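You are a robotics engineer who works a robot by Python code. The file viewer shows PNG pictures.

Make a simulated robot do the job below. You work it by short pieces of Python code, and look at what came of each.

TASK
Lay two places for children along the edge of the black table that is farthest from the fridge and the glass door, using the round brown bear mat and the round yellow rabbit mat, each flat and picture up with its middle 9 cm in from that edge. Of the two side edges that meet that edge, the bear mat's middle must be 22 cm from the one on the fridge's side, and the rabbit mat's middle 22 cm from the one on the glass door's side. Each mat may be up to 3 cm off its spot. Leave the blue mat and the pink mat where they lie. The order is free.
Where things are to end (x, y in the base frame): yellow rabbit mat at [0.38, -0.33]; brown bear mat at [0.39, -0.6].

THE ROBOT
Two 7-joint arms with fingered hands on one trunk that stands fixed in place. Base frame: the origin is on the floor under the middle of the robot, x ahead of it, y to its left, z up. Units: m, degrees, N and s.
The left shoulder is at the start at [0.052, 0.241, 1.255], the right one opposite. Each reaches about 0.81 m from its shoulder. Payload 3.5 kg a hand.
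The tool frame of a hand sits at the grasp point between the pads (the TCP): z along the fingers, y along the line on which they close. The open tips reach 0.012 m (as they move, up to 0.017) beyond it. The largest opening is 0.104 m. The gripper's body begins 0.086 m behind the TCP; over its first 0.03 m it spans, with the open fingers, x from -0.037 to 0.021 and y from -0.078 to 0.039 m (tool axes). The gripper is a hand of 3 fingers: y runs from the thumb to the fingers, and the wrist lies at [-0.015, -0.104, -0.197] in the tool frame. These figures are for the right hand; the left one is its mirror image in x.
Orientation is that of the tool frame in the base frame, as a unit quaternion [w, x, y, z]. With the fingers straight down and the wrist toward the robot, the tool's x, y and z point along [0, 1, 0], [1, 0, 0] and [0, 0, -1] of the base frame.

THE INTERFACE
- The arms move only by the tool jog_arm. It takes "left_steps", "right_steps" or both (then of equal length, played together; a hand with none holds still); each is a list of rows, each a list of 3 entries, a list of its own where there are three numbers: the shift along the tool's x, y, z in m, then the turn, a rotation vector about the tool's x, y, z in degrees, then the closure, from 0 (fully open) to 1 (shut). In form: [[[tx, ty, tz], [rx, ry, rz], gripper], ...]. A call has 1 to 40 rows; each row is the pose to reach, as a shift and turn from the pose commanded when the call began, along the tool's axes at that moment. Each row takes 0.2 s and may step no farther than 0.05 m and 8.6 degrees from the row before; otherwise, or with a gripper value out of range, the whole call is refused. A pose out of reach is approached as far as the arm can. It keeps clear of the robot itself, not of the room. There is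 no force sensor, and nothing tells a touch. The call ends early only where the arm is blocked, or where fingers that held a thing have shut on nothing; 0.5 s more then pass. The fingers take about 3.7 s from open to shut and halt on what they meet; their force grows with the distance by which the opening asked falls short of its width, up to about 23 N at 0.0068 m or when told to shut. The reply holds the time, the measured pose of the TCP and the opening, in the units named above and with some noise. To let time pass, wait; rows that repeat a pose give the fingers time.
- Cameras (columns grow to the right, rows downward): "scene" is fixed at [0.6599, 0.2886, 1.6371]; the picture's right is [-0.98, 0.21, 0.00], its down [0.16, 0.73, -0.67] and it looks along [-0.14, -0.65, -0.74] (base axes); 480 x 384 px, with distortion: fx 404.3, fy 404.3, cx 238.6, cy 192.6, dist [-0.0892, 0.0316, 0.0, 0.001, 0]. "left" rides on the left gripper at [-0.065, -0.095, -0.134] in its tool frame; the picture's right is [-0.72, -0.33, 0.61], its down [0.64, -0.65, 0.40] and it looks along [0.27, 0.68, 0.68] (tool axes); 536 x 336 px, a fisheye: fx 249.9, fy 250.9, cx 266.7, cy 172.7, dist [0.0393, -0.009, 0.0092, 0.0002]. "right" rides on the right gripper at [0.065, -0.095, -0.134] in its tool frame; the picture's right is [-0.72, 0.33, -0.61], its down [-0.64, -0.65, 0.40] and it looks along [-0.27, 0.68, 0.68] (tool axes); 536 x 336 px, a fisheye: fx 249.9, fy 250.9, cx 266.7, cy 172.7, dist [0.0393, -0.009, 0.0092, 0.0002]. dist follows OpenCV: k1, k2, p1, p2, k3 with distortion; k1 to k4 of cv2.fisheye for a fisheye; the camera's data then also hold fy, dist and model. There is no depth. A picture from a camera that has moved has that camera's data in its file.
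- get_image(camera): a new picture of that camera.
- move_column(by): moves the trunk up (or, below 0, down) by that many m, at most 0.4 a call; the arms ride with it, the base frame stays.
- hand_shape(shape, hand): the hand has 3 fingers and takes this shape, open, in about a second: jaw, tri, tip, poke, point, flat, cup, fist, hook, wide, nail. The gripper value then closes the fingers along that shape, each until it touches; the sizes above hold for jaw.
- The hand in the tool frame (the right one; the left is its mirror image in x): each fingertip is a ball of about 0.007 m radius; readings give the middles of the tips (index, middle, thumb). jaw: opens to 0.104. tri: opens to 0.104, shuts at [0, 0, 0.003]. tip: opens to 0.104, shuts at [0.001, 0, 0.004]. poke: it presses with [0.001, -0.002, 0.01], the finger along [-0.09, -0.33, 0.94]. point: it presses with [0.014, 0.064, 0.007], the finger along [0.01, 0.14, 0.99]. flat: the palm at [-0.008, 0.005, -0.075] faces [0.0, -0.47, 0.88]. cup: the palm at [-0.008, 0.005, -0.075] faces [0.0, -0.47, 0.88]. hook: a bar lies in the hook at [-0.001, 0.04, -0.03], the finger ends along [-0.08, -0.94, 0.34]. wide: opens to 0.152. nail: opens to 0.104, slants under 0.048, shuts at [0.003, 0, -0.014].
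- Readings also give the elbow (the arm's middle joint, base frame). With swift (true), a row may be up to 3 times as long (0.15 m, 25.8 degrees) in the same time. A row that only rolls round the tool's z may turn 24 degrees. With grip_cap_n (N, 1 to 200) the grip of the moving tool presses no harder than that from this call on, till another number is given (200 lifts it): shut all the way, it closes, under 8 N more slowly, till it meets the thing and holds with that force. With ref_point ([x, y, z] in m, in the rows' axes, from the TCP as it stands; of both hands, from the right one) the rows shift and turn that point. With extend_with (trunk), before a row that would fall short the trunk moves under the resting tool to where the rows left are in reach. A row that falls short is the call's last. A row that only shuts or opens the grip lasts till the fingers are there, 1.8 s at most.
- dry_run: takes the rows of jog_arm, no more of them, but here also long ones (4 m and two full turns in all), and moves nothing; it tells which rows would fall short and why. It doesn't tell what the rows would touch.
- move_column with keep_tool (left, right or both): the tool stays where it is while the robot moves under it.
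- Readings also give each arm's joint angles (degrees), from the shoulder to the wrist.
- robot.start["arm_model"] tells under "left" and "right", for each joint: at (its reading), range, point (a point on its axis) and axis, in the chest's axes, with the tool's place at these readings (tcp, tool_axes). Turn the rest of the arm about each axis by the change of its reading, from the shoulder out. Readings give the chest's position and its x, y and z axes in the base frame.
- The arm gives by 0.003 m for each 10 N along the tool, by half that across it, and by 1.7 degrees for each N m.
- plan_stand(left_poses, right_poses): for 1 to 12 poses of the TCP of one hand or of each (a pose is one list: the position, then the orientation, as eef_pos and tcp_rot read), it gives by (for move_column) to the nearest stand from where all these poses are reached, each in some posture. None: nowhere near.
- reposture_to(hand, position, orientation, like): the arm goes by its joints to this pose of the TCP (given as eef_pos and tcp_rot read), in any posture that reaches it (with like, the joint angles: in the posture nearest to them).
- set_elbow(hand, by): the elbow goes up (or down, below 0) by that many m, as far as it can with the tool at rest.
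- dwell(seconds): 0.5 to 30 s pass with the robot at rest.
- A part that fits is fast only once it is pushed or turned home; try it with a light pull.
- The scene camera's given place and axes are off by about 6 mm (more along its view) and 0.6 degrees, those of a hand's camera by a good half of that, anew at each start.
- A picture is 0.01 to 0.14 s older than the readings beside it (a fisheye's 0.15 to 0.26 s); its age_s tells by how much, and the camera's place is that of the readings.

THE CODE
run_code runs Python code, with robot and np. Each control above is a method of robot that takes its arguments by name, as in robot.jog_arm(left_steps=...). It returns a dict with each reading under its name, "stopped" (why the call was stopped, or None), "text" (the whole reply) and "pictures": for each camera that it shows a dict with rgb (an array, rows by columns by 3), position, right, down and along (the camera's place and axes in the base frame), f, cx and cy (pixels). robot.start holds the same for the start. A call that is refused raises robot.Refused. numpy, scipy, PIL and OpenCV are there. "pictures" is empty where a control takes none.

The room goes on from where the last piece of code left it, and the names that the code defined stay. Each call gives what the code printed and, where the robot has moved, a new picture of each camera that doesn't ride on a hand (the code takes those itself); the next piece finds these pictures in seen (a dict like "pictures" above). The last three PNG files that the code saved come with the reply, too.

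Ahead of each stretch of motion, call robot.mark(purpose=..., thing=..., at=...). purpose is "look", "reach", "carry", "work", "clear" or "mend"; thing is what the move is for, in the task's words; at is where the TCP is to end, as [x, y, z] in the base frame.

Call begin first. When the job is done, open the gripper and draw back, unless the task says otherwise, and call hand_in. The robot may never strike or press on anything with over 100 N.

Request:
begin()

```text
The code runs in /workdir/runs/start0.
time: 0.0
left_eef_pos: [0.3467, -0.0199, 0.927]
left_tcp_rot: [0.001, 0.707, 0.707, 0.0]
left_finger_gap: 0.1035
left_shape: jaw
left_fingertips: [[-0.0059, 0.0578, 0.004], [0.011, 0.059, 0.0042], [0.0001, -0.0584, 0.0026]]
left_joint angles: [16.9, -4.2, -55.7, 120.9, -24.2, -107.7, 44.6]
left_elbow: [0.1289, 0.194, 0.9636]
right_eef_pos: [0.3453, -0.4193, 0.9091]
right_tcp_rot: [0.0, 0.707, 0.707, -0.001]
right_finger_gap: 0.1035
right_shape: jaw
right_fingertips: [[0.0064, 0.0577, 0.0022], [-0.0113, 0.0596, 0.0039], [-0.0001, -0.0589, 0.0019]]
right_joint angles: [-37.1, 57.5, 26.3, 127.7, 45.0, -54.5, 23.6]
right_elbow: [-0.031, -0.5039, 1.1254]
trunk travel left (down, up): [-0.351, 0.403]
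chest position: [0.0325, -0.0, 1.2558]
chest axes: [[0.9959, -0.0002, -0.0904], [0.0002, 1.0, 0.0], [0.0904, 0.0, 0.9959]]
at 0 s; pictures: scene
```

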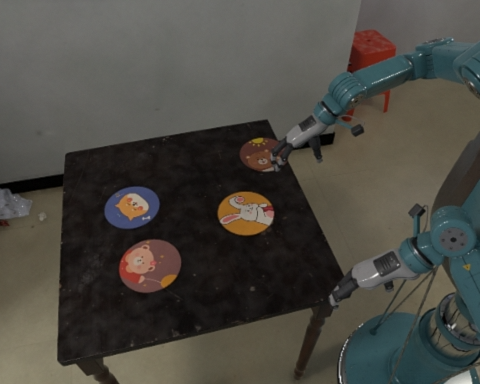

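```python
from PIL import Image
import cv2
print(robot.start.keys())
print(robot.start['text'])
print(robot.start['arm_model'])
P={}
for c in ['scene','left','right']:
    r=robot.get_image(camera=c)
    p=r['pictures'][c]; P[c]=p
    print({k:v for k,v in p.items() if k!='rgb'})
    im=Image.fromarray(p['rgb']); im.resize((im.width*3,im.height*3),Image.BICUBIC).save(c+'0.png')
```

```text
dict_keys(['stopped', 'text', 'time', 'left_eef_pos', 'left_tcp_rot', 'left_finger_gap', 'left_shape', 'left_fingertips', 'left_joint angles', 'left_elbow', 'right_eef_pos', 'right_tcp_rot', 'right_finger_gap', 'right_shape', 'right_fingertips', 'right_joint angles', 'right_elbow', 'trunk travel left (down, up)', 'chest position', 'chest axes', 'pictures', 'arm_model'])
time: 0.0
left_eef_pos: [0.3467, -0.0199, 0.927]
left_tcp_rot: [0.001, 0.707, 0.707, 0.0]
left_finger_gap: 0.1035
left_shape: jaw
left_fingertips: [[-0.0059, 0.0578, 0.004], [0.011, 0.059, 0.0042], [0.0001, -0.0584, 0.0026]]
left_joint angles: [16.9, -4.2, -55.7, 120.9, -24.2, -107.7, 44.6]
left_elbow: [0.1289, 0.194, 0.9636]
right_eef_pos: [0.3453, -0.4193, 0.9091]
right_tcp_rot: [0.0, 0.707, 0.707, -0.001]
right_finger_gap: 0.1035
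right_shape: jaw
right_fingertips: [[0.0064, 0.0577, 0.0022], [-0.0113, 0.0596, 0.0039], [-0.0001, -0.0589, 0.0019]]
right_joint angles: [-37.1, 57.5, 26.3, 127.7, 45.0, -54.5, 23.6]
right_elbow: [-0.031, -0.5039, 1.1254]
trunk travel left (down, up): [-0.351, 0.403]
chest position: [0.0325, -0.0, 1.2558]
chest axes: [[0.9959, -0.0002, -0.0904], [0.0002, 1.0, 0.0], [0.0904, 0.0, 0.9959]]
{'left': {'at': [16.89, -4.17, -55.74, 120.93, -24.17, -107.68, 44.65], 'range': [[-66.0, 170.0], [-23.0, 147.0], [-147.0, 147.0], [2.0, 144.0], [-164.0, 164.0], [-115.0, 115.0], [-172.0, 172.0]], 'point': [[0.02, 0.1735, 0.0], [0.02, 0.2405, 0.0], [0.0462, 0.2339, -0.0863], [0.1223, 0.1949, -0.2815], [0.1638, 0.1213, -0.2411], [0.2202, -0.0055, -0.1124], [0.2571, -0.0055, -0.1531]], 'axis': [[0.0, -1.0, 0.0], [0.9569, 0.0, 0.2905], [-0.2897, 0.0728, 0.9544], [-0.8027, -0.5615, -0.2008], [-0.2982, 0.6696, -0.6802], [-0.5209, -0.7113, -0.4719], [-0.6715, 0.0001, 0.741]], 'slides': [False, False, False, False, False, False, False], 'tcp': [0.342, -0.0206, -0.2994], 'tool_axes': [[0.0002, 1.0, 0.0001], [0.9959, -0.0002, 0.0903], [0.0903, 0.0, -0.9959]]}, 'right': {'at': [-37.12, 57.46, 26.33, 127.66, 45.04, -54.48, 23.62], 'range': [[-66.0, 170.0], [-23.0, 147.0], [-147.0, 147.0], [2.0, 144.0], [-164.0, 164.0], [-115.0, 115.0], [-172.0, 172.0]], 'point': [[0.02, -0.1735, 0.0], [0.02, -0.2405, 0.0], [-0.0094, -0.3168, -0.0388], [-0.0509, -0.5016, -0.1363], [0.0422, -0.4959, -0.1441], [0.2207, -0.4342, -0.1309], [0.2576, -0.4342, -0.1716]], 'axis': [[0.0, -1.0, 0.0], [-0.7973, 0.0, 0.6035], [-0.3246, -0.843, -0.4289], [0.1023, -0.4821, 0.8701], [0.9427, 0.3262, 0.0699], [0.2969, -0.916, 0.2697], [0.6714, -0.0006, -0.7411]], 'slides': [False, False, False, False, False, False, False], 'tcp': [0.3425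, -0.4192, -0.3179], 'tool_axes': [[0.0, 1.0, -0.0008], [0.9959, 0.0001, 0.0903], [0.0903, -0.0008, -0.9959]]}}
{'position': array([0.6599, 0.2886, 1.6371]), 'right': array([-0.9769,  0.2137,  0.    ]), 'down': array([ 0.1588,  0.7262, -0.6689]), 'along': array([-0.1429, -0.6535, -0.7433]), 'f': 404.3, 'cx': 238.6, 'cy': 192.6, 'fy': 404.3, 'dist': array([-0.0892,  0.0316,  0.    ,  0.001 ,  0.    ]), 'model': 'radial', 'age_s': 0.016}
{'position': array([ 0.2516, -0.0856,  1.062 ]), 'right': array([-0.3267, -0.7192, -0.6132]), 'down': array([-0.6519,  0.6412, -0.4048]), 'along': array([ 0.6844,  0.2675, -0.6783]), 'f': 249.9, 'cx': 266.7, 'cy': 172.7, 'fy': 250.9, 'dist': array([ 0.0393, -0.009 ,  0.0092,  0.0002]), 'model': 'fisheye', 'age_s': 0.201}
{'position': array([ 0.2505, -0.3556,  1.0434]), 'right': array([ 0.327 , -0.7192,  0.6129]), 'down': array([-0.6526, -0.6411, -0.404 ]), 'along': array([ 0.6836, -0.2679, -0.6789]), 'f': 249.9, 'cx': 266.7, 'cy': 172.7, 'fy': 250.9, 'dist': array([ 0.0393, -0.009 ,  0.0092,  0.0002]), 'model': 'fisheye', 'age_s': 0.225}
at 0 s; pictures: scene0.png, left0.png, right0.png
```

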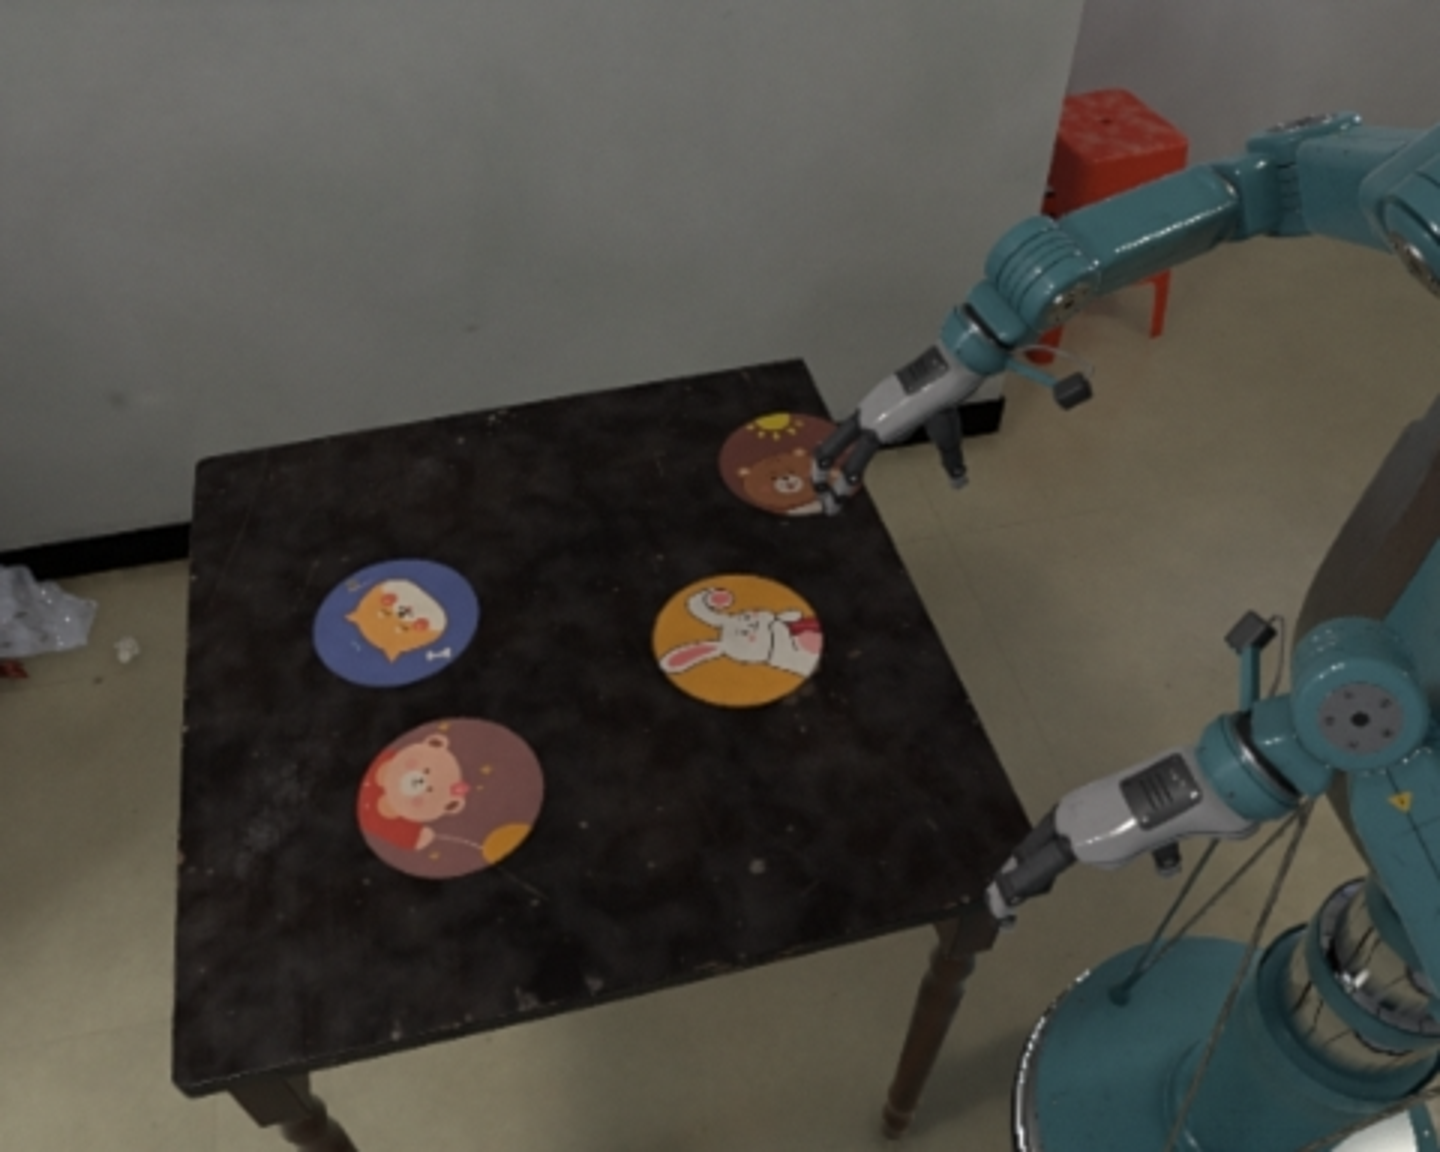

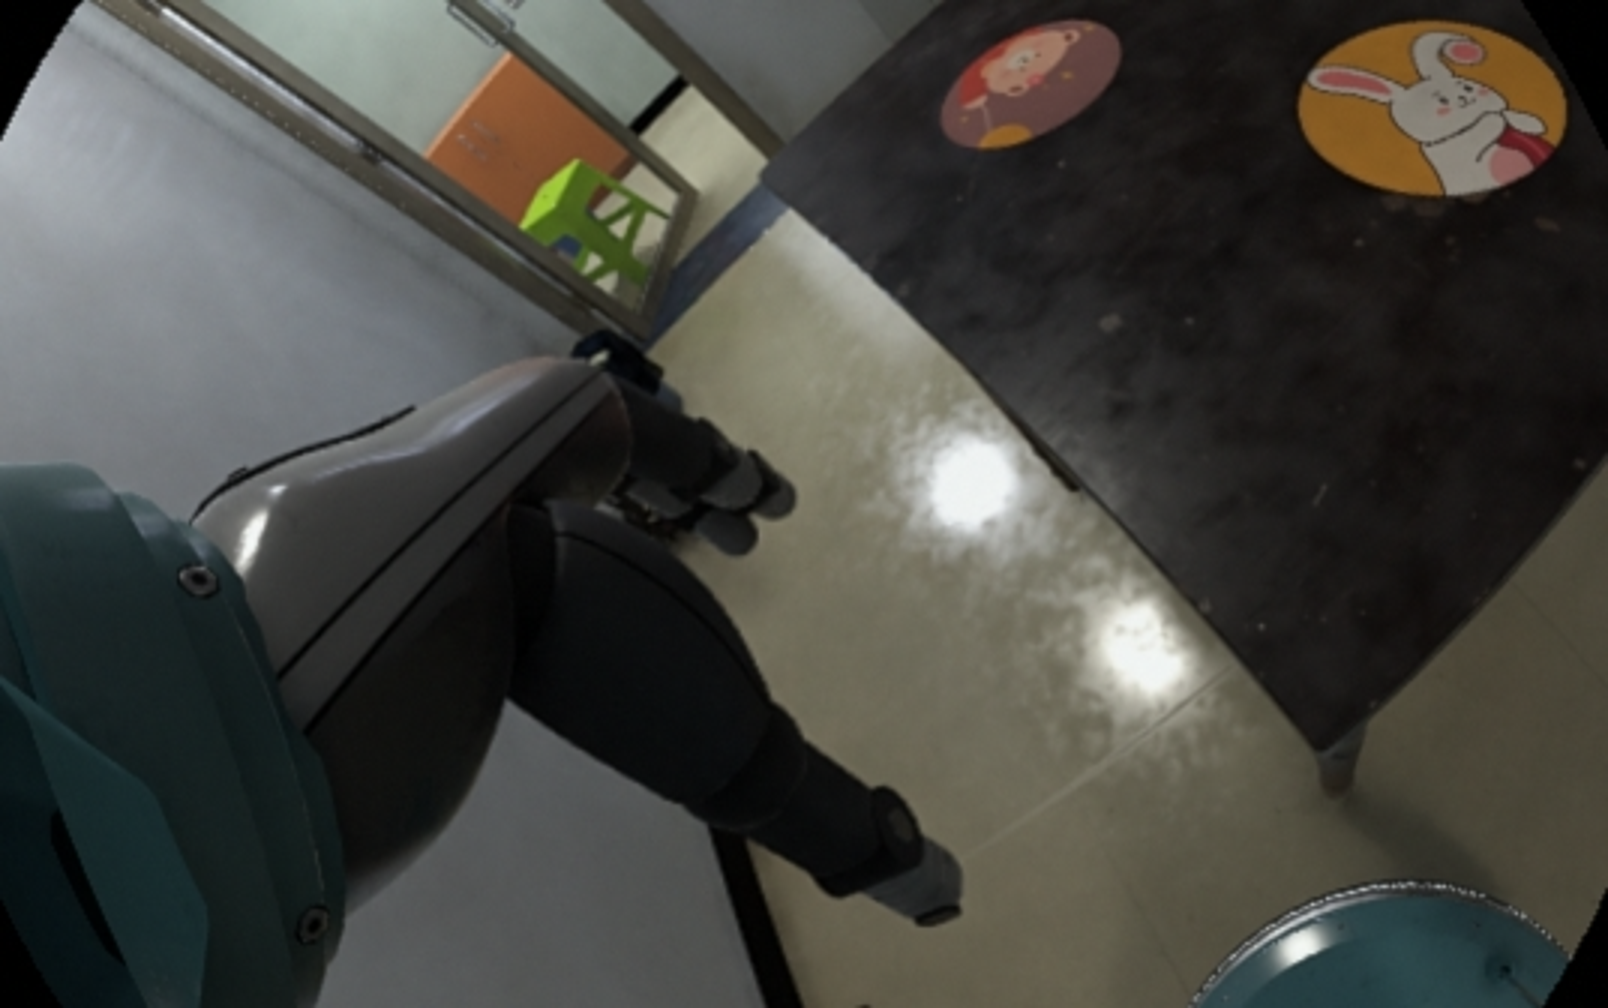

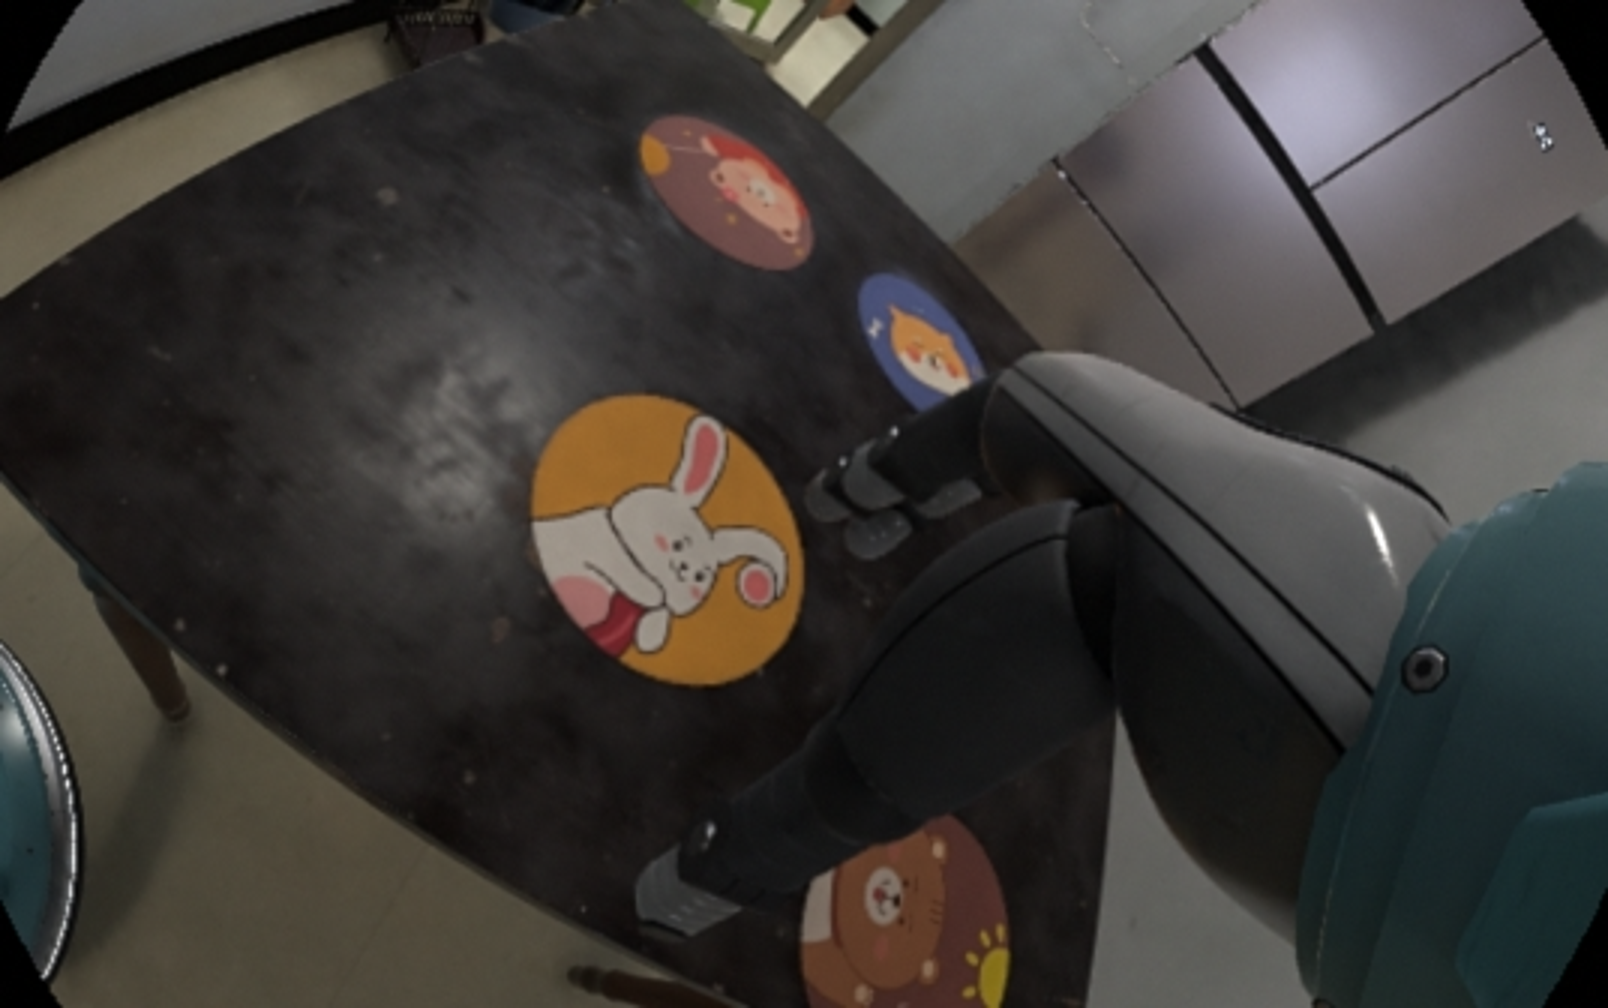

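```python
def ray(p,uv):
    uv=np.array(uv,float).reshape(-1,1,2)
    K=np.array([[p['f'],0,p['cx']],[0,p['fy'],p['cy']],[0,0,1]])
    if p['model']=='fisheye': n=cv2.fisheye.undistortPoints(uv,K,np.array(p['dist']))
    else: n=cv2.undistortPoints(uv,K,np.array(p['dist']))
    n=n.reshape(-1,2)
    d=n[:,:1]*p['right']+n[:,1:]*p['down']+p['along']
    return d/np.linalg.norm(d,axis=1,keepdims=True)
def proj(p,X):
    X=np.array(X,float).reshape(-1,3)-p['position']
    c=np.stack([X@p['right'],X@p['down'],X@p['along']],1)
    K=np.array([[p['f'],0,p['cx']],[0,p['fy'],p['cy']],[0,0,1]])
    if p['model']=='fisheye':
        r=np.hypot(c[:,0],c[:,1]); th=np.arctan2(r,c[:,2]); k=p['dist']
        td=th*(1+k[0]*th**2+k[1]*th**4+k[2]*th**6+k[3]*th**8)
        s=td/np.maximum(r,1e-9)
        return np.stack([p['f']*c[:,0]*s+p['cx'],p['fy']*c[:,1]*s+p['cy']],1)
    return cv2.projectPoints(c,np.zeros(3),np.zeros(3),K,np.array(p['dist']))[0].reshape(-1,2)
def onz(p,uv,z):
    d=ray(p,uv); t=(z-p['position'][2])/d[:,2]
    return p['position']+d*t[:,None]
def tri(obs):
    A=np.zeros((3,3));b=np.zeros(3);L=[]
    for p,uv in obs:
        d=ray(p,uv)[0];M=np.eye(3)-np.outer(d,d);A+=M;b+=M@p['position'];L.append((M,p['position']))
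    X=np.linalg.solve(A,b)
    return X,[np.linalg.norm(M@(X-o)) for M,o in L]
def u3(x,y): return [(x+.5)/3-.5,(y+.5)/3-.5]
np.set_printoptions(precision=4,suppress=True)
S,Lc,Rc=P['scene'],P['left'],P['right']
print('ear pink round',tri([(S,u3(720,599)),(Lc,u3(1463,52)),(Rc,u3(757,585))]))
print('ear pink long',tri([(S,u3(686,658)),(Lc,u3(1350,81)),(Rc,u3(702,458))]))
print('spot',tri([(S,u3(757,866)),(Lc,u3(1110,322)),(Rc,u3(387,196))]))
print('bear nose',tri([(S,u3(788,485)),(Rc,u3(885,897))]))
print('pink nose',tri([(S,u3(417,781)),(Lc,u3(1022,61)),(Rc,u3(762,192))]))
print('corner',tri([(S,u3(175,1085)),(Lc,u3(762,178))]))
def ortho(p,z,x0=0.15,x1=1.15,y0=-1.0,y1=0.0,res=0.001):
    xs=np.arange(x1,x0,-res); ys=np.arange(y1,y0,-res)
    X,Y=np.meshgrid(xs,ys,indexing='ij')
    uv=proj(p,np.stack([X.ravel(),Y.ravel(),np.full(X.size,z)],1)).astype(np.float32)
    return cv2.remap(p['rgb'],uv[:,0].reshape(X.shape),uv[:,1].reshape(X.shape),cv2.INTER_CUBIC)
```

```text
ear pink round (array([ 0.4929, -0.4665,  0.7449]), [np.float64(0.0026992682265432133), np.float64(0.003930682662572557), np.float64(0.0015271861086914753)])
ear pink long (array([ 0.5385, -0.4044,  0.7428]), [np.float64(0.0017226411730070358), np.float64(0.0025655555925986526), np.float64(0.0013161141417125921)])
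spot (array([ 0.5245, -0.1764,  0.7459]), [np.float64(0.002342095636711391), np.float64(0.0030359237778346004), np.float64(0.0013238309158789237)])
bear nose (array([ 0.3848, -0.6133,  0.7422]), [np.float64(0.00019972214499804547), np.float64(0.00019972214499790173)])
pink nose (array([ 0.7931, -0.316 ,  0.7475]), [np.float64(0.0028694709165977893), np.float64(0.00441834176878251), np.float64(0.0017882741641612136)])
corner (array([ 0.9863, -0.0901,  0.7398]), [np.float64(0.003206679446439851), np.float64(0.0032066794464398318)])
at 0 s; pictures: none, as the robot has not moved
```

```python
ZT=0.745
for n,p in [('S',S),('R',Rc),('L',Lc)]:
    o=ortho(p,ZT).copy()
    o=np.clip((o/255.)**0.7*255,0,255).astype(np.uint8)
    for g in np.arange(0,1001,100):
        cv2.line(o,(g,0),(g,1000),(0,160,0),1);cv2.line(o,(0,g),(1000,g),(0,160,0),1)
        cv2.putText(o,'y%.1f'%(-g/1000),(g+2,12),0,0.4,(255,255,0));cv2.putText(o,'x%.2f'%(1.15-g/1000),(2,g-2),0,0.4,(255,255,0))
    for x,y in [(0.38,-0.33),(0.39,-0.6)]:
        cv2.circle(o,(int(-y*1000),int((1.15-x)*1000)),30,(255,0,0),1)
    Image.fromarray(o).save('o'+n+'.png')
```

```text
at 0 s; pictures: oS.png, oR.png, oL.png
```

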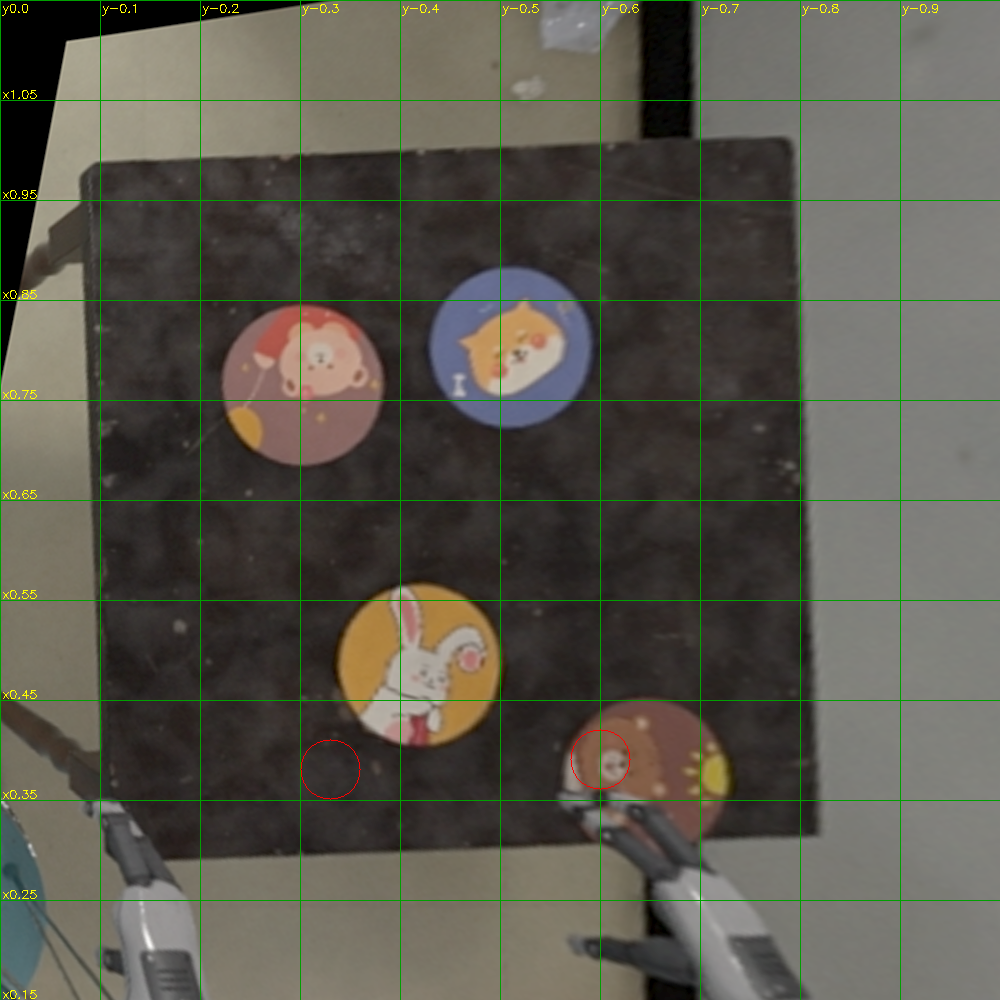

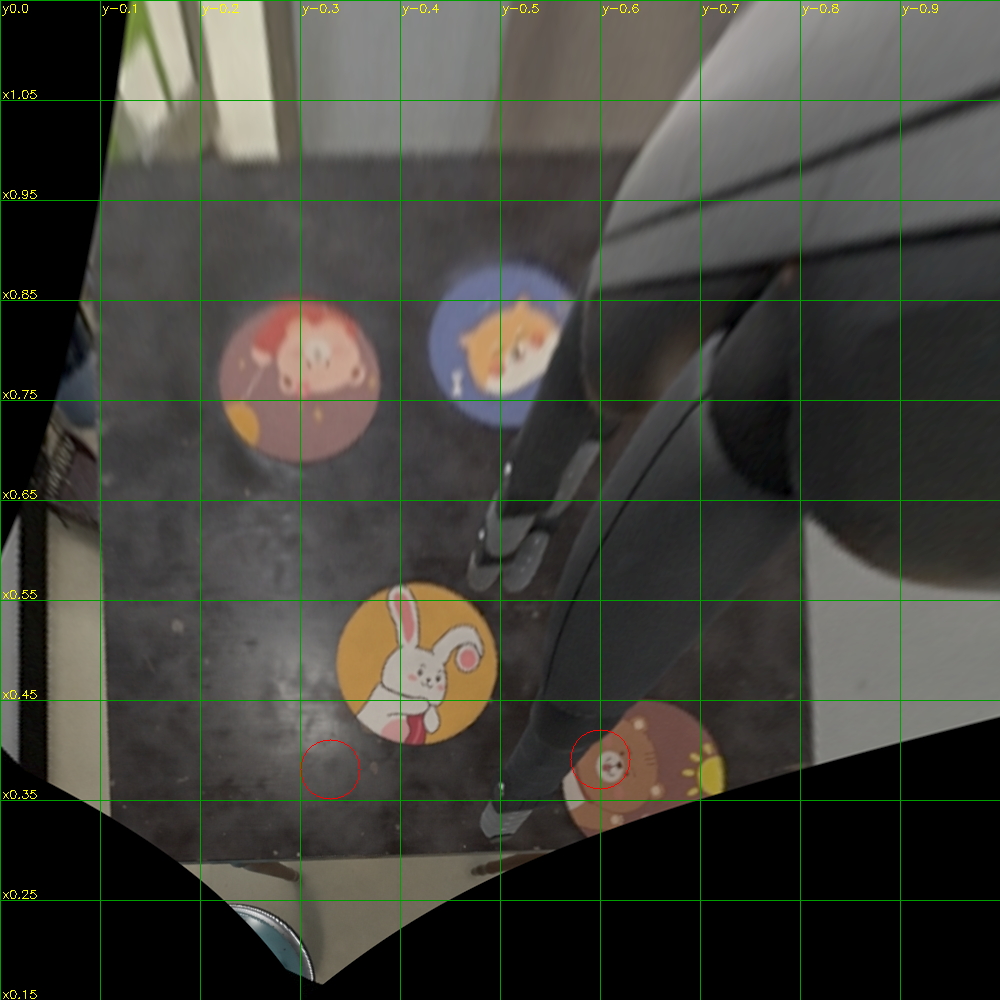

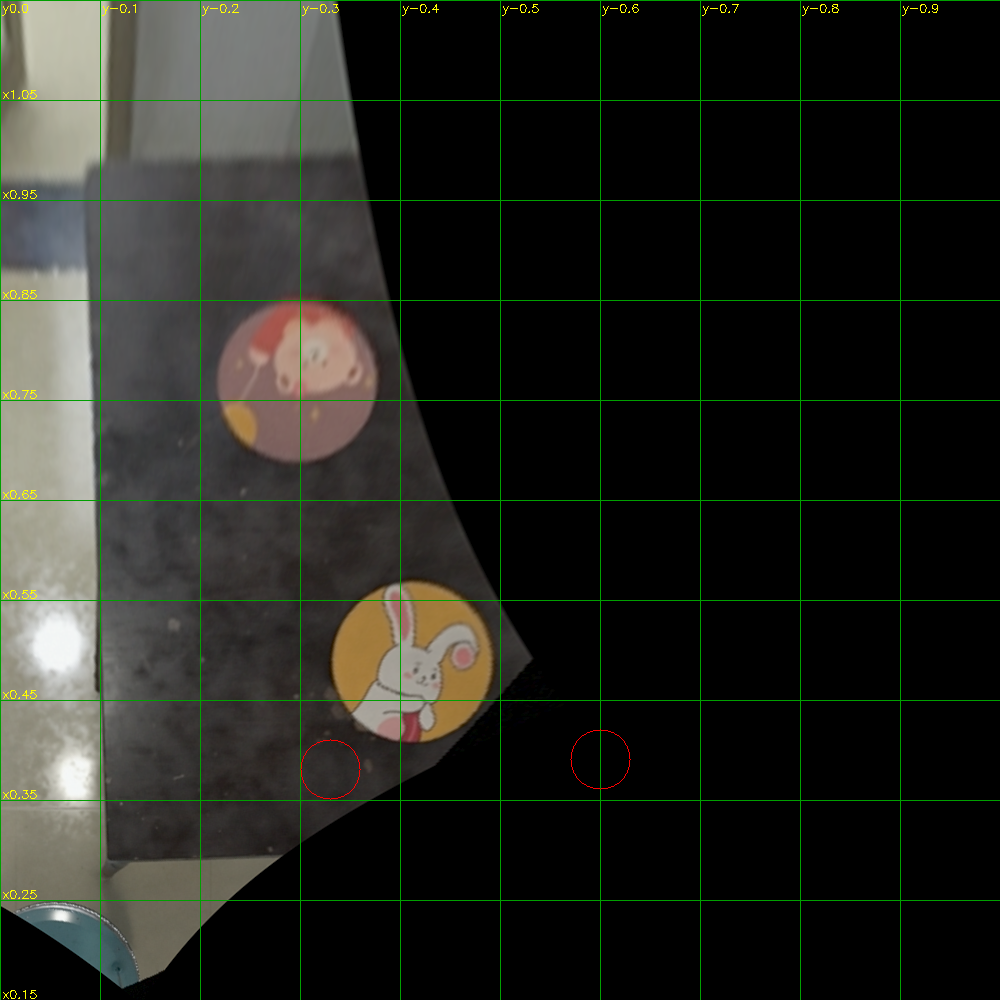

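```python
from scipy.spatial.transform import Rotation as Rot, Slerp
from scipy.optimize import least_squares
from scipy.ndimage import map_coordinates, gaussian_filter1d
def fitmat(p,c0,z=None,r0=0.08,w=0.012,fixr=None):
    z=ZT if z is None else z
    img=p['rgb'].astype(float); f=img[...,0]
    c=np.array(c0,float)
    for it in range(3):
        pts=[]
        for a in np.radians(np.arange(0,360,3)):
            rs=np.arange(r0-w,r0+w,0.0004)
            X=np.stack([c[0]+rs*np.cos(a),c[1]+rs*np.sin(a),np.full(len(rs),z)],1)
            uv=proj(p,X)
            if uv.min()<1 or uv[:,0].max()>f.shape[1]-2 or uv[:,1].max()>f.shape[0]-2: continue
            v=map_coordinates(f,[uv[:,1],uv[:,0]],order=1)
            rb=map_coordinates(f-img[...,2],[uv[:,1],uv[:,0]],order=1)
            g=gaussian_filter1d(v,2,order=1); i=np.argmin(g)
            if i<8 or i>len(rs)-9: continue
            if v[i-8]-v[i+8]<20 or rb[i-8]<15: continue
            pts.append(X[i,:2])
        pts=np.array(pts)
        s=least_squares(lambda q:np.hypot(*(pts-q[:2]).T)-(fixr or q[2]),[*c,r0],loss='cauchy',f_scale=0.001)
        c=s.x[:2]
    return s.x,len(pts),np.median(np.abs(s.fun))
for n,p in [('S',S),('R',Rc),('L',Lc)]:
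    for m,c in [('rabbit',(0.487,-0.416)),('bear',(0.371,-0.645)),('pink',(0.767,-0.30)),('blue',(0.803,-0.51))]:
        try: print(n,m,fitmat(p,c))
        except Exception as e: print(n,m,'-')
def q2R(q): return Rot.from_quat([q[1],q[2],q[3],q[0]])
Rdown=Rot.from_matrix(np.array([[0,1,0],[1,0,0],[0,0,-1.]]).T)
def Ryaw(a): return Rot.from_euler('z',a,degrees=True)*Rdown
cur_p=np.array(robot.start['right_eef_pos']);cur_R=q2R(robot.start['right_tcp_rot'])
def row(p,R,g):
    return [cur_R.inv().apply(np.array(p)-cur_p).tolist(),(cur_R.inv()*R).as_rotvec(degrees=True).tolist(),float(g)]
for yb in [0,-30,-45]:
    rows=[row([0.487,-0.416,0.79],Ryaw(0),.3),row([0.487,-0.416,0.757],Ryaw(0),.3),row([0.383,-0.328,0.757],Ryaw(0),.3),row([0.383,-0.328,0.80],Ryaw(0),.3),row([0.375,-0.645,0.80],Ryaw(yb),.3),row([0.375,-0.645,0.757],Ryaw(yb),.3),row([0.397,-0.597,0.757],Ryaw(yb),.3)]
    print(robot.dry_run(right_steps=rows)['text'])
im=Image.fromarray(Rc['rgb'][120:240,165:285]);im.resize((960,960),Image.BICUBIC).save('a.png')
im=Image.fromarray(S['rgb'][125:245,200:320]);im.resize((960,960),Image.BICUBIC).save('b.png')
```

```text
S rabbit (array([ 0.4854, -0.4191,  0.08  ]), 120, np.float64(0.00038140445823670044))
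S bear (array([ 0.3717, -0.6453,  0.0799]), 80, np.float64(0.0004958527705998597))
S pink (array([ 0.7652, -0.302 ,  0.0798]), 120, np.float64(0.00021396368326117438))
S blue -
R rabbit (array([ 0.4864, -0.4164,  0.08  ]), 120, np.float64(0.0003253342281743163))
R bear (array([ 0.3708, -0.6427,  0.0797]), 53, np.float64(0.0003463882884644498))
R pink (array([ 0.7692, -0.2995,  0.0799]), 120, np.float64(0.0004920402721444728))
R blue -
L rabbit (array([ 0.4883, -0.4118,  0.0796]), 120, np.float64(0.0003643400189736329))
L bear -
L pink (array([ 0.7688, -0.2967,  0.0794]), 120, np.float64(0.0005563314404199507))
L blue -
every row is in reach
right fingertips at the last pose, as now bent (base frame): [[0.455, -0.591, 0.754], [0.456, -0.608, 0.753], [0.338, -0.597, 0.755]]
every row is in reach
right fingertips at the last pose, as now bent (base frame): [[0.45, -0.621, 0.754], [0.442, -0.636, 0.753], [0.346, -0.567, 0.755]]
every row is in reach
right fingertips at the last pose, as now bent (base frame): [[0.442, -0.634, 0.754], [0.431, -0.646, 0.753], [0.355, -0.555, 0.755]]
at 0 s; pictures: scene, a.png, b.png
```

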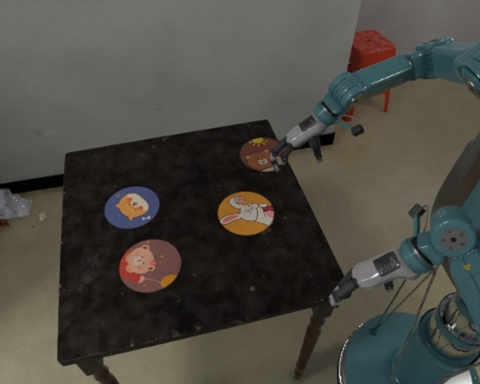

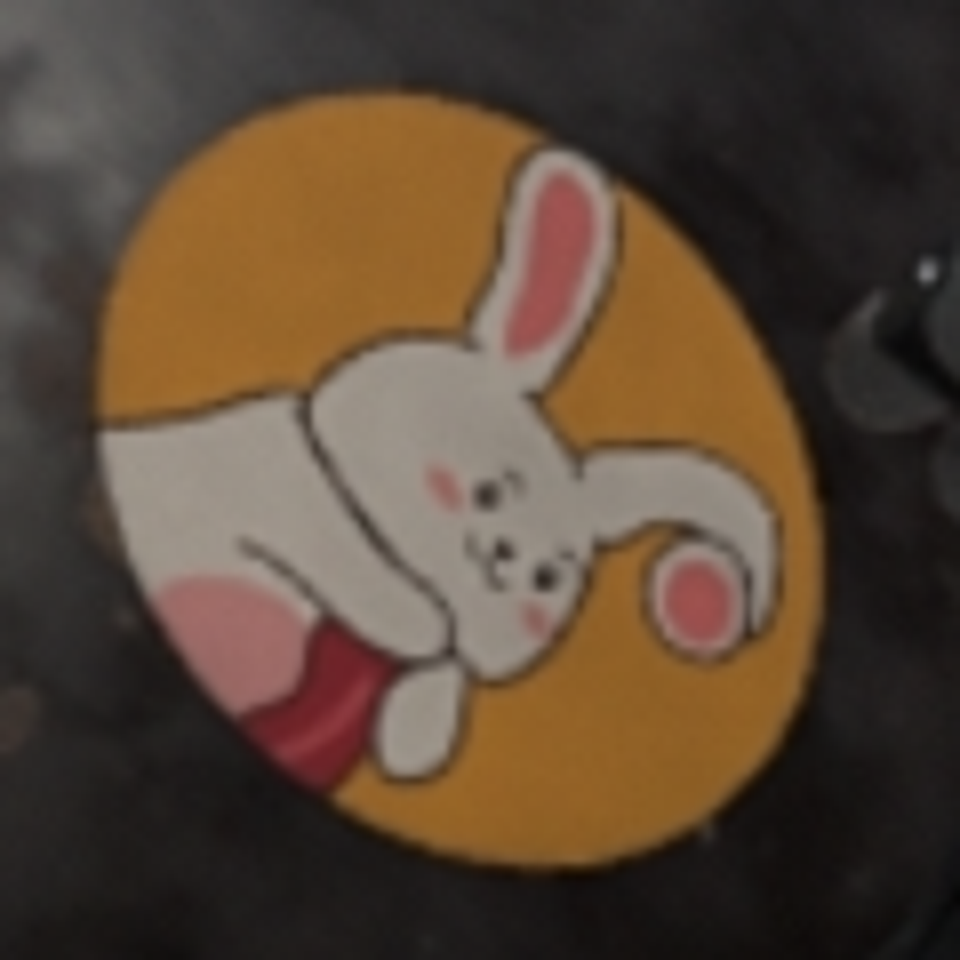

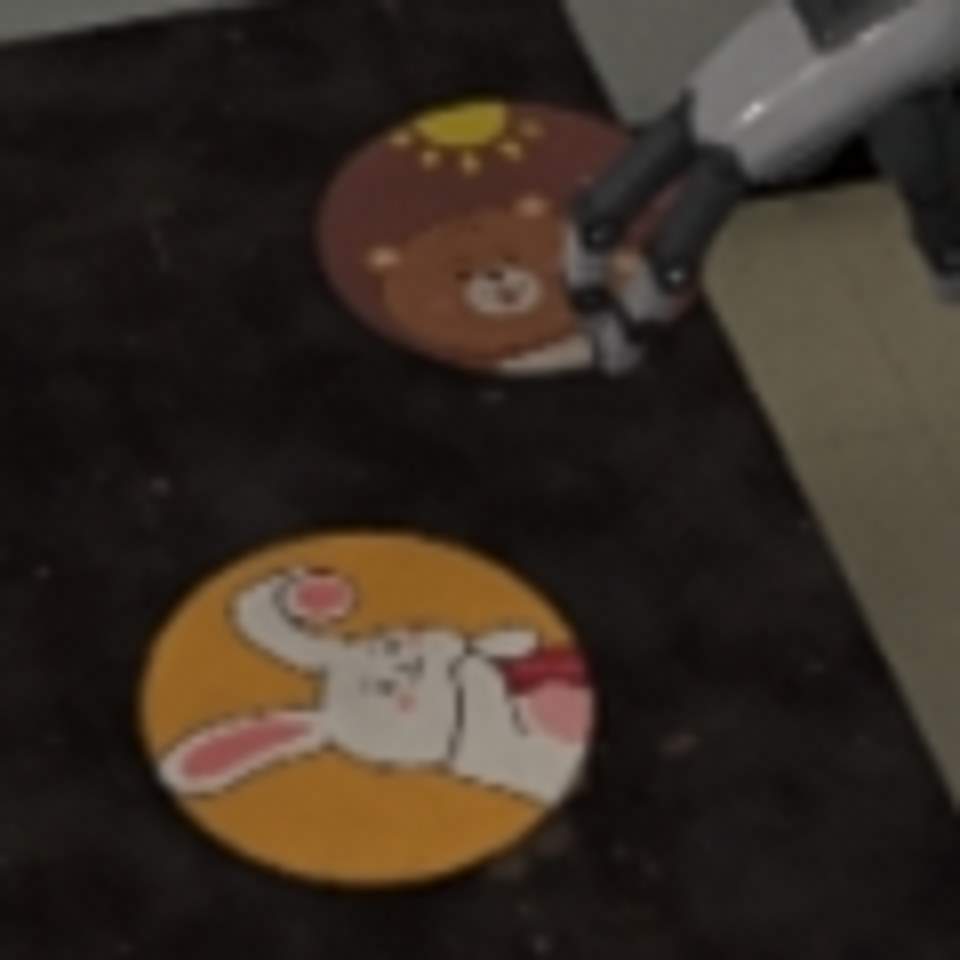

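```python
cur_g=0.0
def show(r):
    print('t',r['time'],'stop',r['stopped'],'cmd',cur_p,'meas',r['right_eef_pos'],'d',np.array(r['right_eef_pos'])-cur_p)
    R=q2R(r['right_tcp_rot']);print(' rot err',(cur_R.inv()*R).as_rotvec(degrees=True),'gap',r['right_finger_gap'],'tips',r['right_fingertips'])
    print(' tips base',(R.apply(r['right_fingertips'])+r['right_eef_pos']).round(4).tolist(),'joints',r['right_joint angles'],'chest',r['chest position'])
def play(poses):
    global cur_p,cur_R,cur_g
    r=robot.jog_arm(right_steps=[row(*q) for q in poses])
    cur_p,cur_R,cur_g=np.array(poses[-1][0],float),poses[-1][1],poses[-1][2]
    show(r)
    if r['stopped']: print(r['text'])
    return r
def bez(pts,t):
    pts=[np.array(p,float) for p in pts]
    while len(pts)>1: pts=[a*(1-t)+b*t for a,b in zip(pts[:-1],pts[1:])]
    return pts[0]
def path(ctrl,R1,g1,n,p0=None,R0=None,g0=None):
    p0=cur_p if p0 is None else p0;R0=cur_R if R0 is None else R0;g0=cur_g if g0 is None else g0
    sl=Slerp([0,1],Rot.concatenate([R0,R1]));out=[]
    for i in range(1,n+1):
        u=i/n;s=u*u*(3-2*u)
        out.append((bez([p0]+list(ctrl),s),sl(s),g0+(g1-g0)*min(1,u*1.4)))
    return out
tgt=[0.487,-0.416,0.774]
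robot.mark(purpose='reach',thing='yellow rabbit mat',at=[0.487,-0.416,0.759])
r=play(path([[0.48,-0.416,0.86],tgt],Ryaw(0),0.3,10))
R1=robot.get_image(camera='right');p1=R1['pictures']['right'];show(R1)
Image.fromarray(p1['rgb']).resize((1608,1008),Image.BICUBIC).save('a.png')
```

```text
t 2.5 stop None cmd [ 0.487 -0.416  0.774] meas [0.4854, -0.4146, 0.7751] d [-0.0016  0.0014  0.0011]
 rot err [ 0.081 -0.081  0.   ] gap 0.0742 tips [[0.0062, 0.0429, 0.0043], [-0.0105, 0.0437, 0.004], [0.0005, -0.0428, 0.0027]]
 tips base [[0.5283, -0.4084, 0.7707], [0.5291, -0.4251, 0.7711], [0.4426, -0.4141, 0.7725]] joints [13.6, 45.0, -19.0, 82.6, 39.0, -43.2, 11.6] chest [0.0326, -0.0, 1.2559]
Traceback (most recent call last):
  File "code5", line 28, in <module>
    R1=robot.get_image(camera='right');p1=R1['pictures']['right'];show(R1)
                                                                  ~~~~^^^^
  File "code5", line 4, in show
    print('t',r['time'],'stop',r['stopped'],'cmd',cur_p,'meas',r['right_eef_pos'],'d',np.array(r['right_eef_pos'])-cur_p)
              ~^^^^^^^^
KeyError: 'time'
at 2 s; pictures: scene
```

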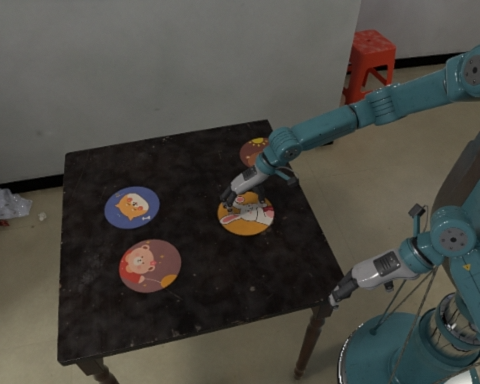

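```python
R1=robot.get_image(camera='right');p1=R1['pictures']['right'];print(R1['text'])
Image.fromarray(p1['rgb']).resize((1608,1008),Image.BICUBIC).save('a.png')
for z in [0.739,0.742,0.745,0.748]:
    print(z,fitmat(Rc,(0.487,-0.416),z),fitmat(p1,(0.487,-0.416),z))
```

```text
taken
0.739 (array([ 0.4911, -0.4176,  0.0817]), 120, np.float64(0.0003196692172537721)) (array([ 0.4884, -0.4174,  0.0828]), 76, np.float64(5.2420866269005384e-05))
0.742 (array([ 0.4887, -0.417 ,  0.0809]), 120, np.float64(0.00020016496064360206)) (array([ 0.4866, -0.4162,  0.0813]), 75, np.float64(0.00011670209126292408))
0.745 (array([ 0.4864, -0.4164,  0.08  ]), 120, np.float64(0.0003253342281743163)) (array([ 0.4849, -0.415 ,  0.0798]), 73, np.float64(0.00018666834304353896))
0.748 (array([ 0.484 , -0.4158,  0.0792]), 120, np.float64(6.39254266123837e-05)) (array([ 0.4832, -0.4138,  0.0783]), 73, np.float64(5.5421034128283475e-05))
at 2 s; pictures: a.png
```

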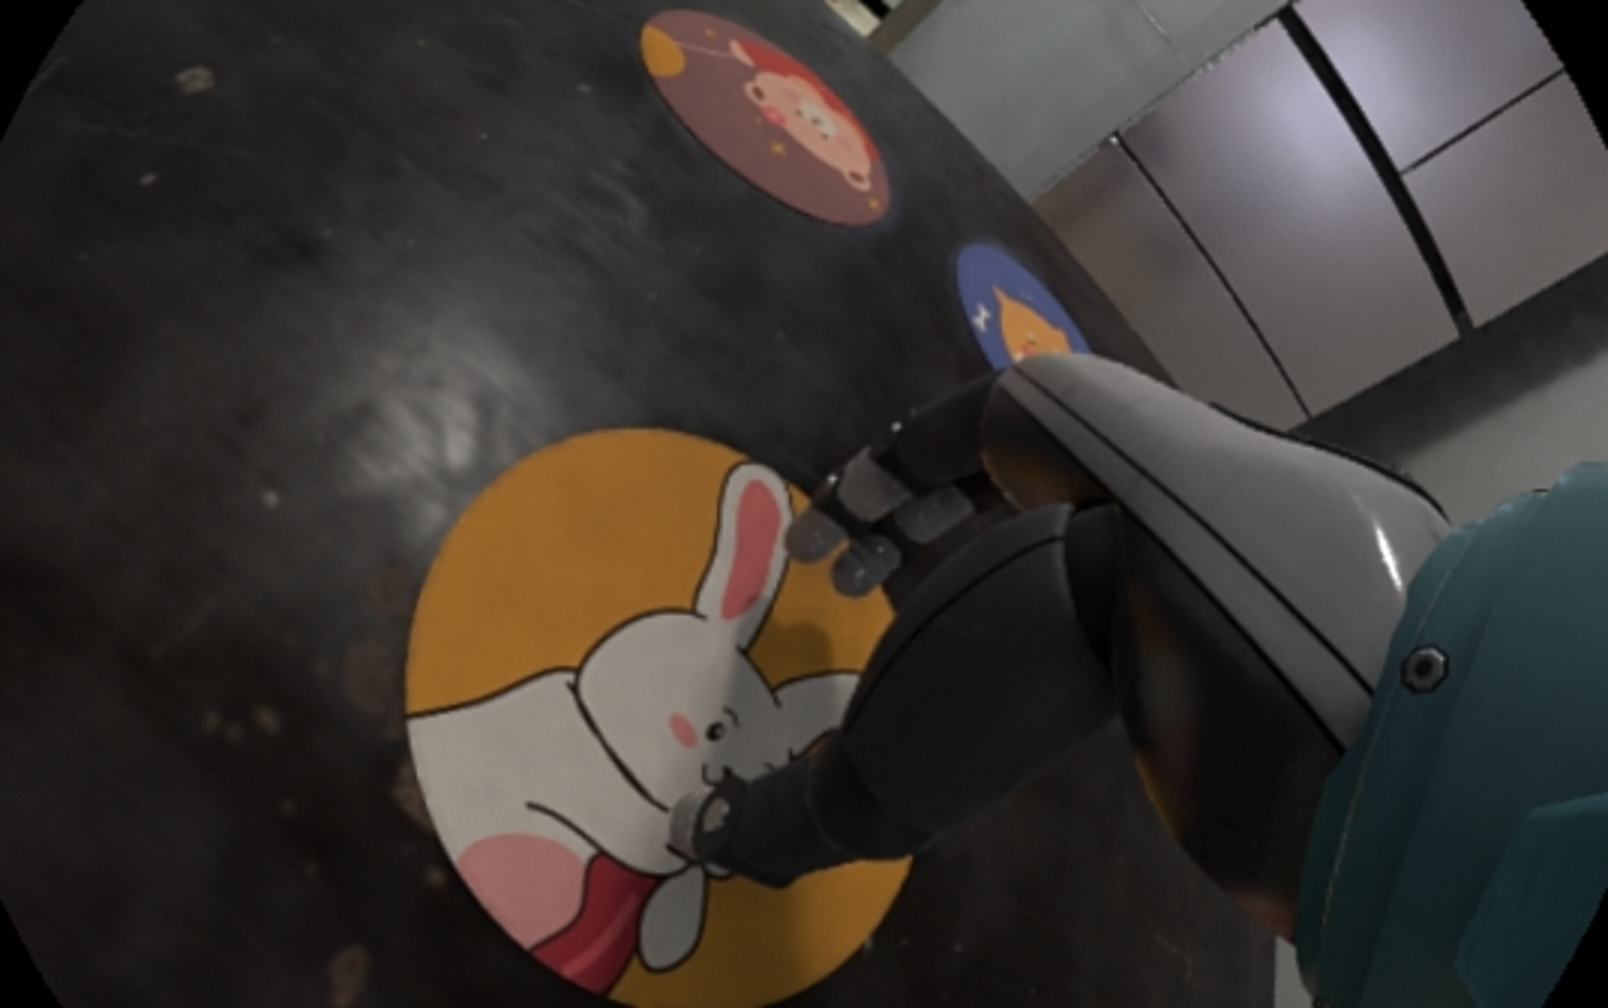

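```python
robot.mark(purpose='reach',thing='yellow rabbit mat',at=[0.487,-0.416,0.753])
r=play([([0.487,-0.416,z],Ryaw(0),0.3) for z in [0.768,0.761,0.756,0.754,0.7525]])
def snap(name='a.png'):
    p=robot.get_image(camera='right')['pictures']['right']
    Image.fromarray(p['rgb']).resize((1608,1008),Image.BICUBIC).save(name);return p
p2=snap();print(p2['position'],fitmat(p2,(0.487,-0.416)))
```

```text
t 4.0 stop None cmd [ 0.487  -0.416   0.7525] meas [0.4887, -0.4151, 0.7588] d [0.0017 0.0009 0.0063]
 rot err [-0.3242  0.      0.    ] gap 0.0727 tips [[0.0059, 0.0432, 0.0044], [-0.0106, 0.0422, 0.0032], [-0.0005, -0.0459, 0.0025]]
 tips base [[0.5319, -0.4092, 0.7546], [0.5309, -0.4257, 0.7558], [0.4428, -0.4156, 0.756]] joints [14.4, 43.3, -20.0, 78.7, 39.1, -40.3, 9.7] chest [0.0319, 0.0016, 1.2571]
[ 0.392  -0.3496  0.8927] (array([ 0.4852, -0.4163,  0.0805]), 69, np.float64(6.521324124036942e-05))
at 4 s; pictures: scene, a.png
```

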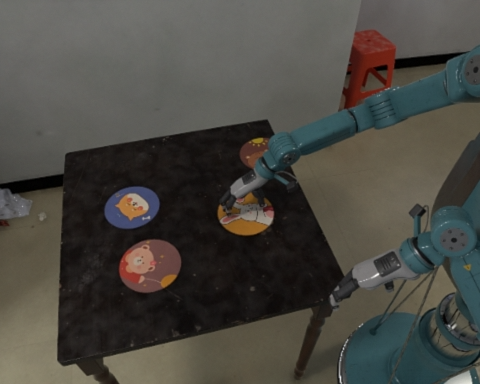

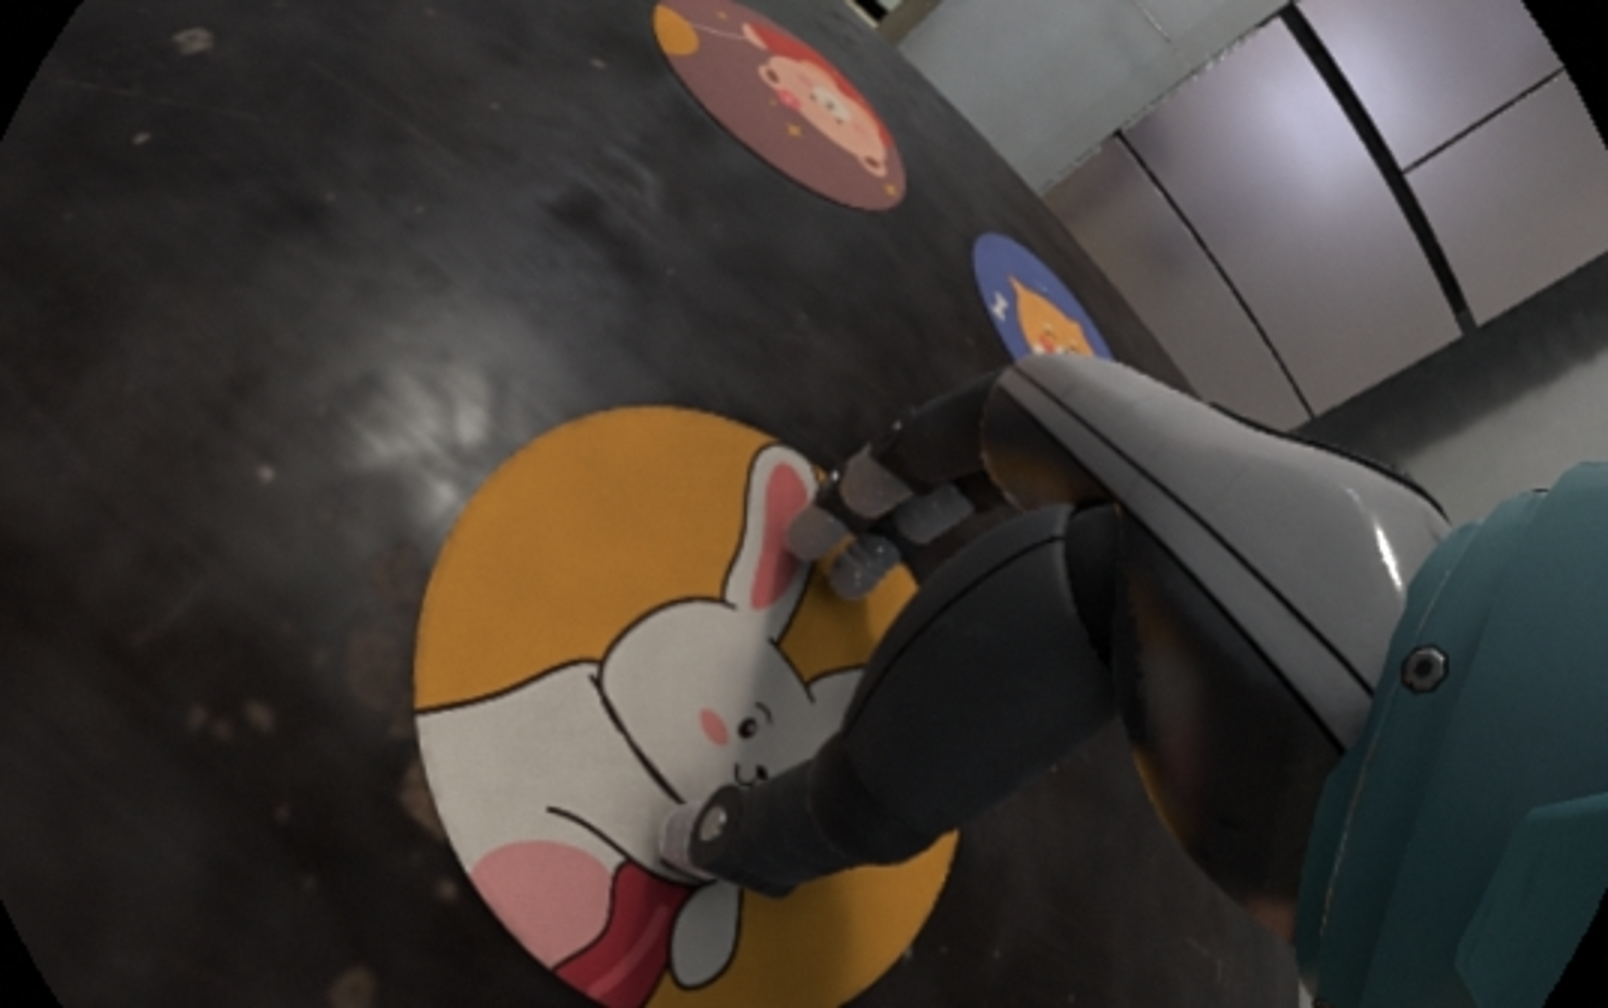

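```python
endR=np.array([0.384,-0.328,0.755]);st=np.array([0.487,-0.416,0.755])
robot.mark(purpose='carry',thing='yellow rabbit mat',at=endR.tolist())
r=play([(st+(endR-st)*s,Ryaw(0),0.3) for s in [0.02,0.07,0.14,0.22,0.30]])
p3=snap();print(fitmat(p3,cur_p[:2]))
```

```text
t 5.5 stop None cmd [ 0.4561 -0.3896  0.755 ] meas [0.4575, -0.3909, 0.7601] d [ 0.0014 -0.0013  0.0051]
 rot err [-0.4862 -0.3242  0.    ] gap 0.0735 tips [[0.0067, 0.0405, 0.0042], [-0.0112, 0.0472, 0.004], [-0.0021, -0.0411, 0.0028]]
 tips base [[0.498, -0.3842, 0.7562], [0.5047, -0.4021, 0.7566], [0.4164, -0.393, 0.757]] joints [6.5, 43.4, -17.1, 89.0, 31.7, -42.7, 17.3] chest [0.032, 0.0011, 1.2571]
(array([ 0.4849, -0.4172,  0.0808]), 88, np.float64(4.5037875500780755e-05))
at 6 s; pictures: scene, a.png
```

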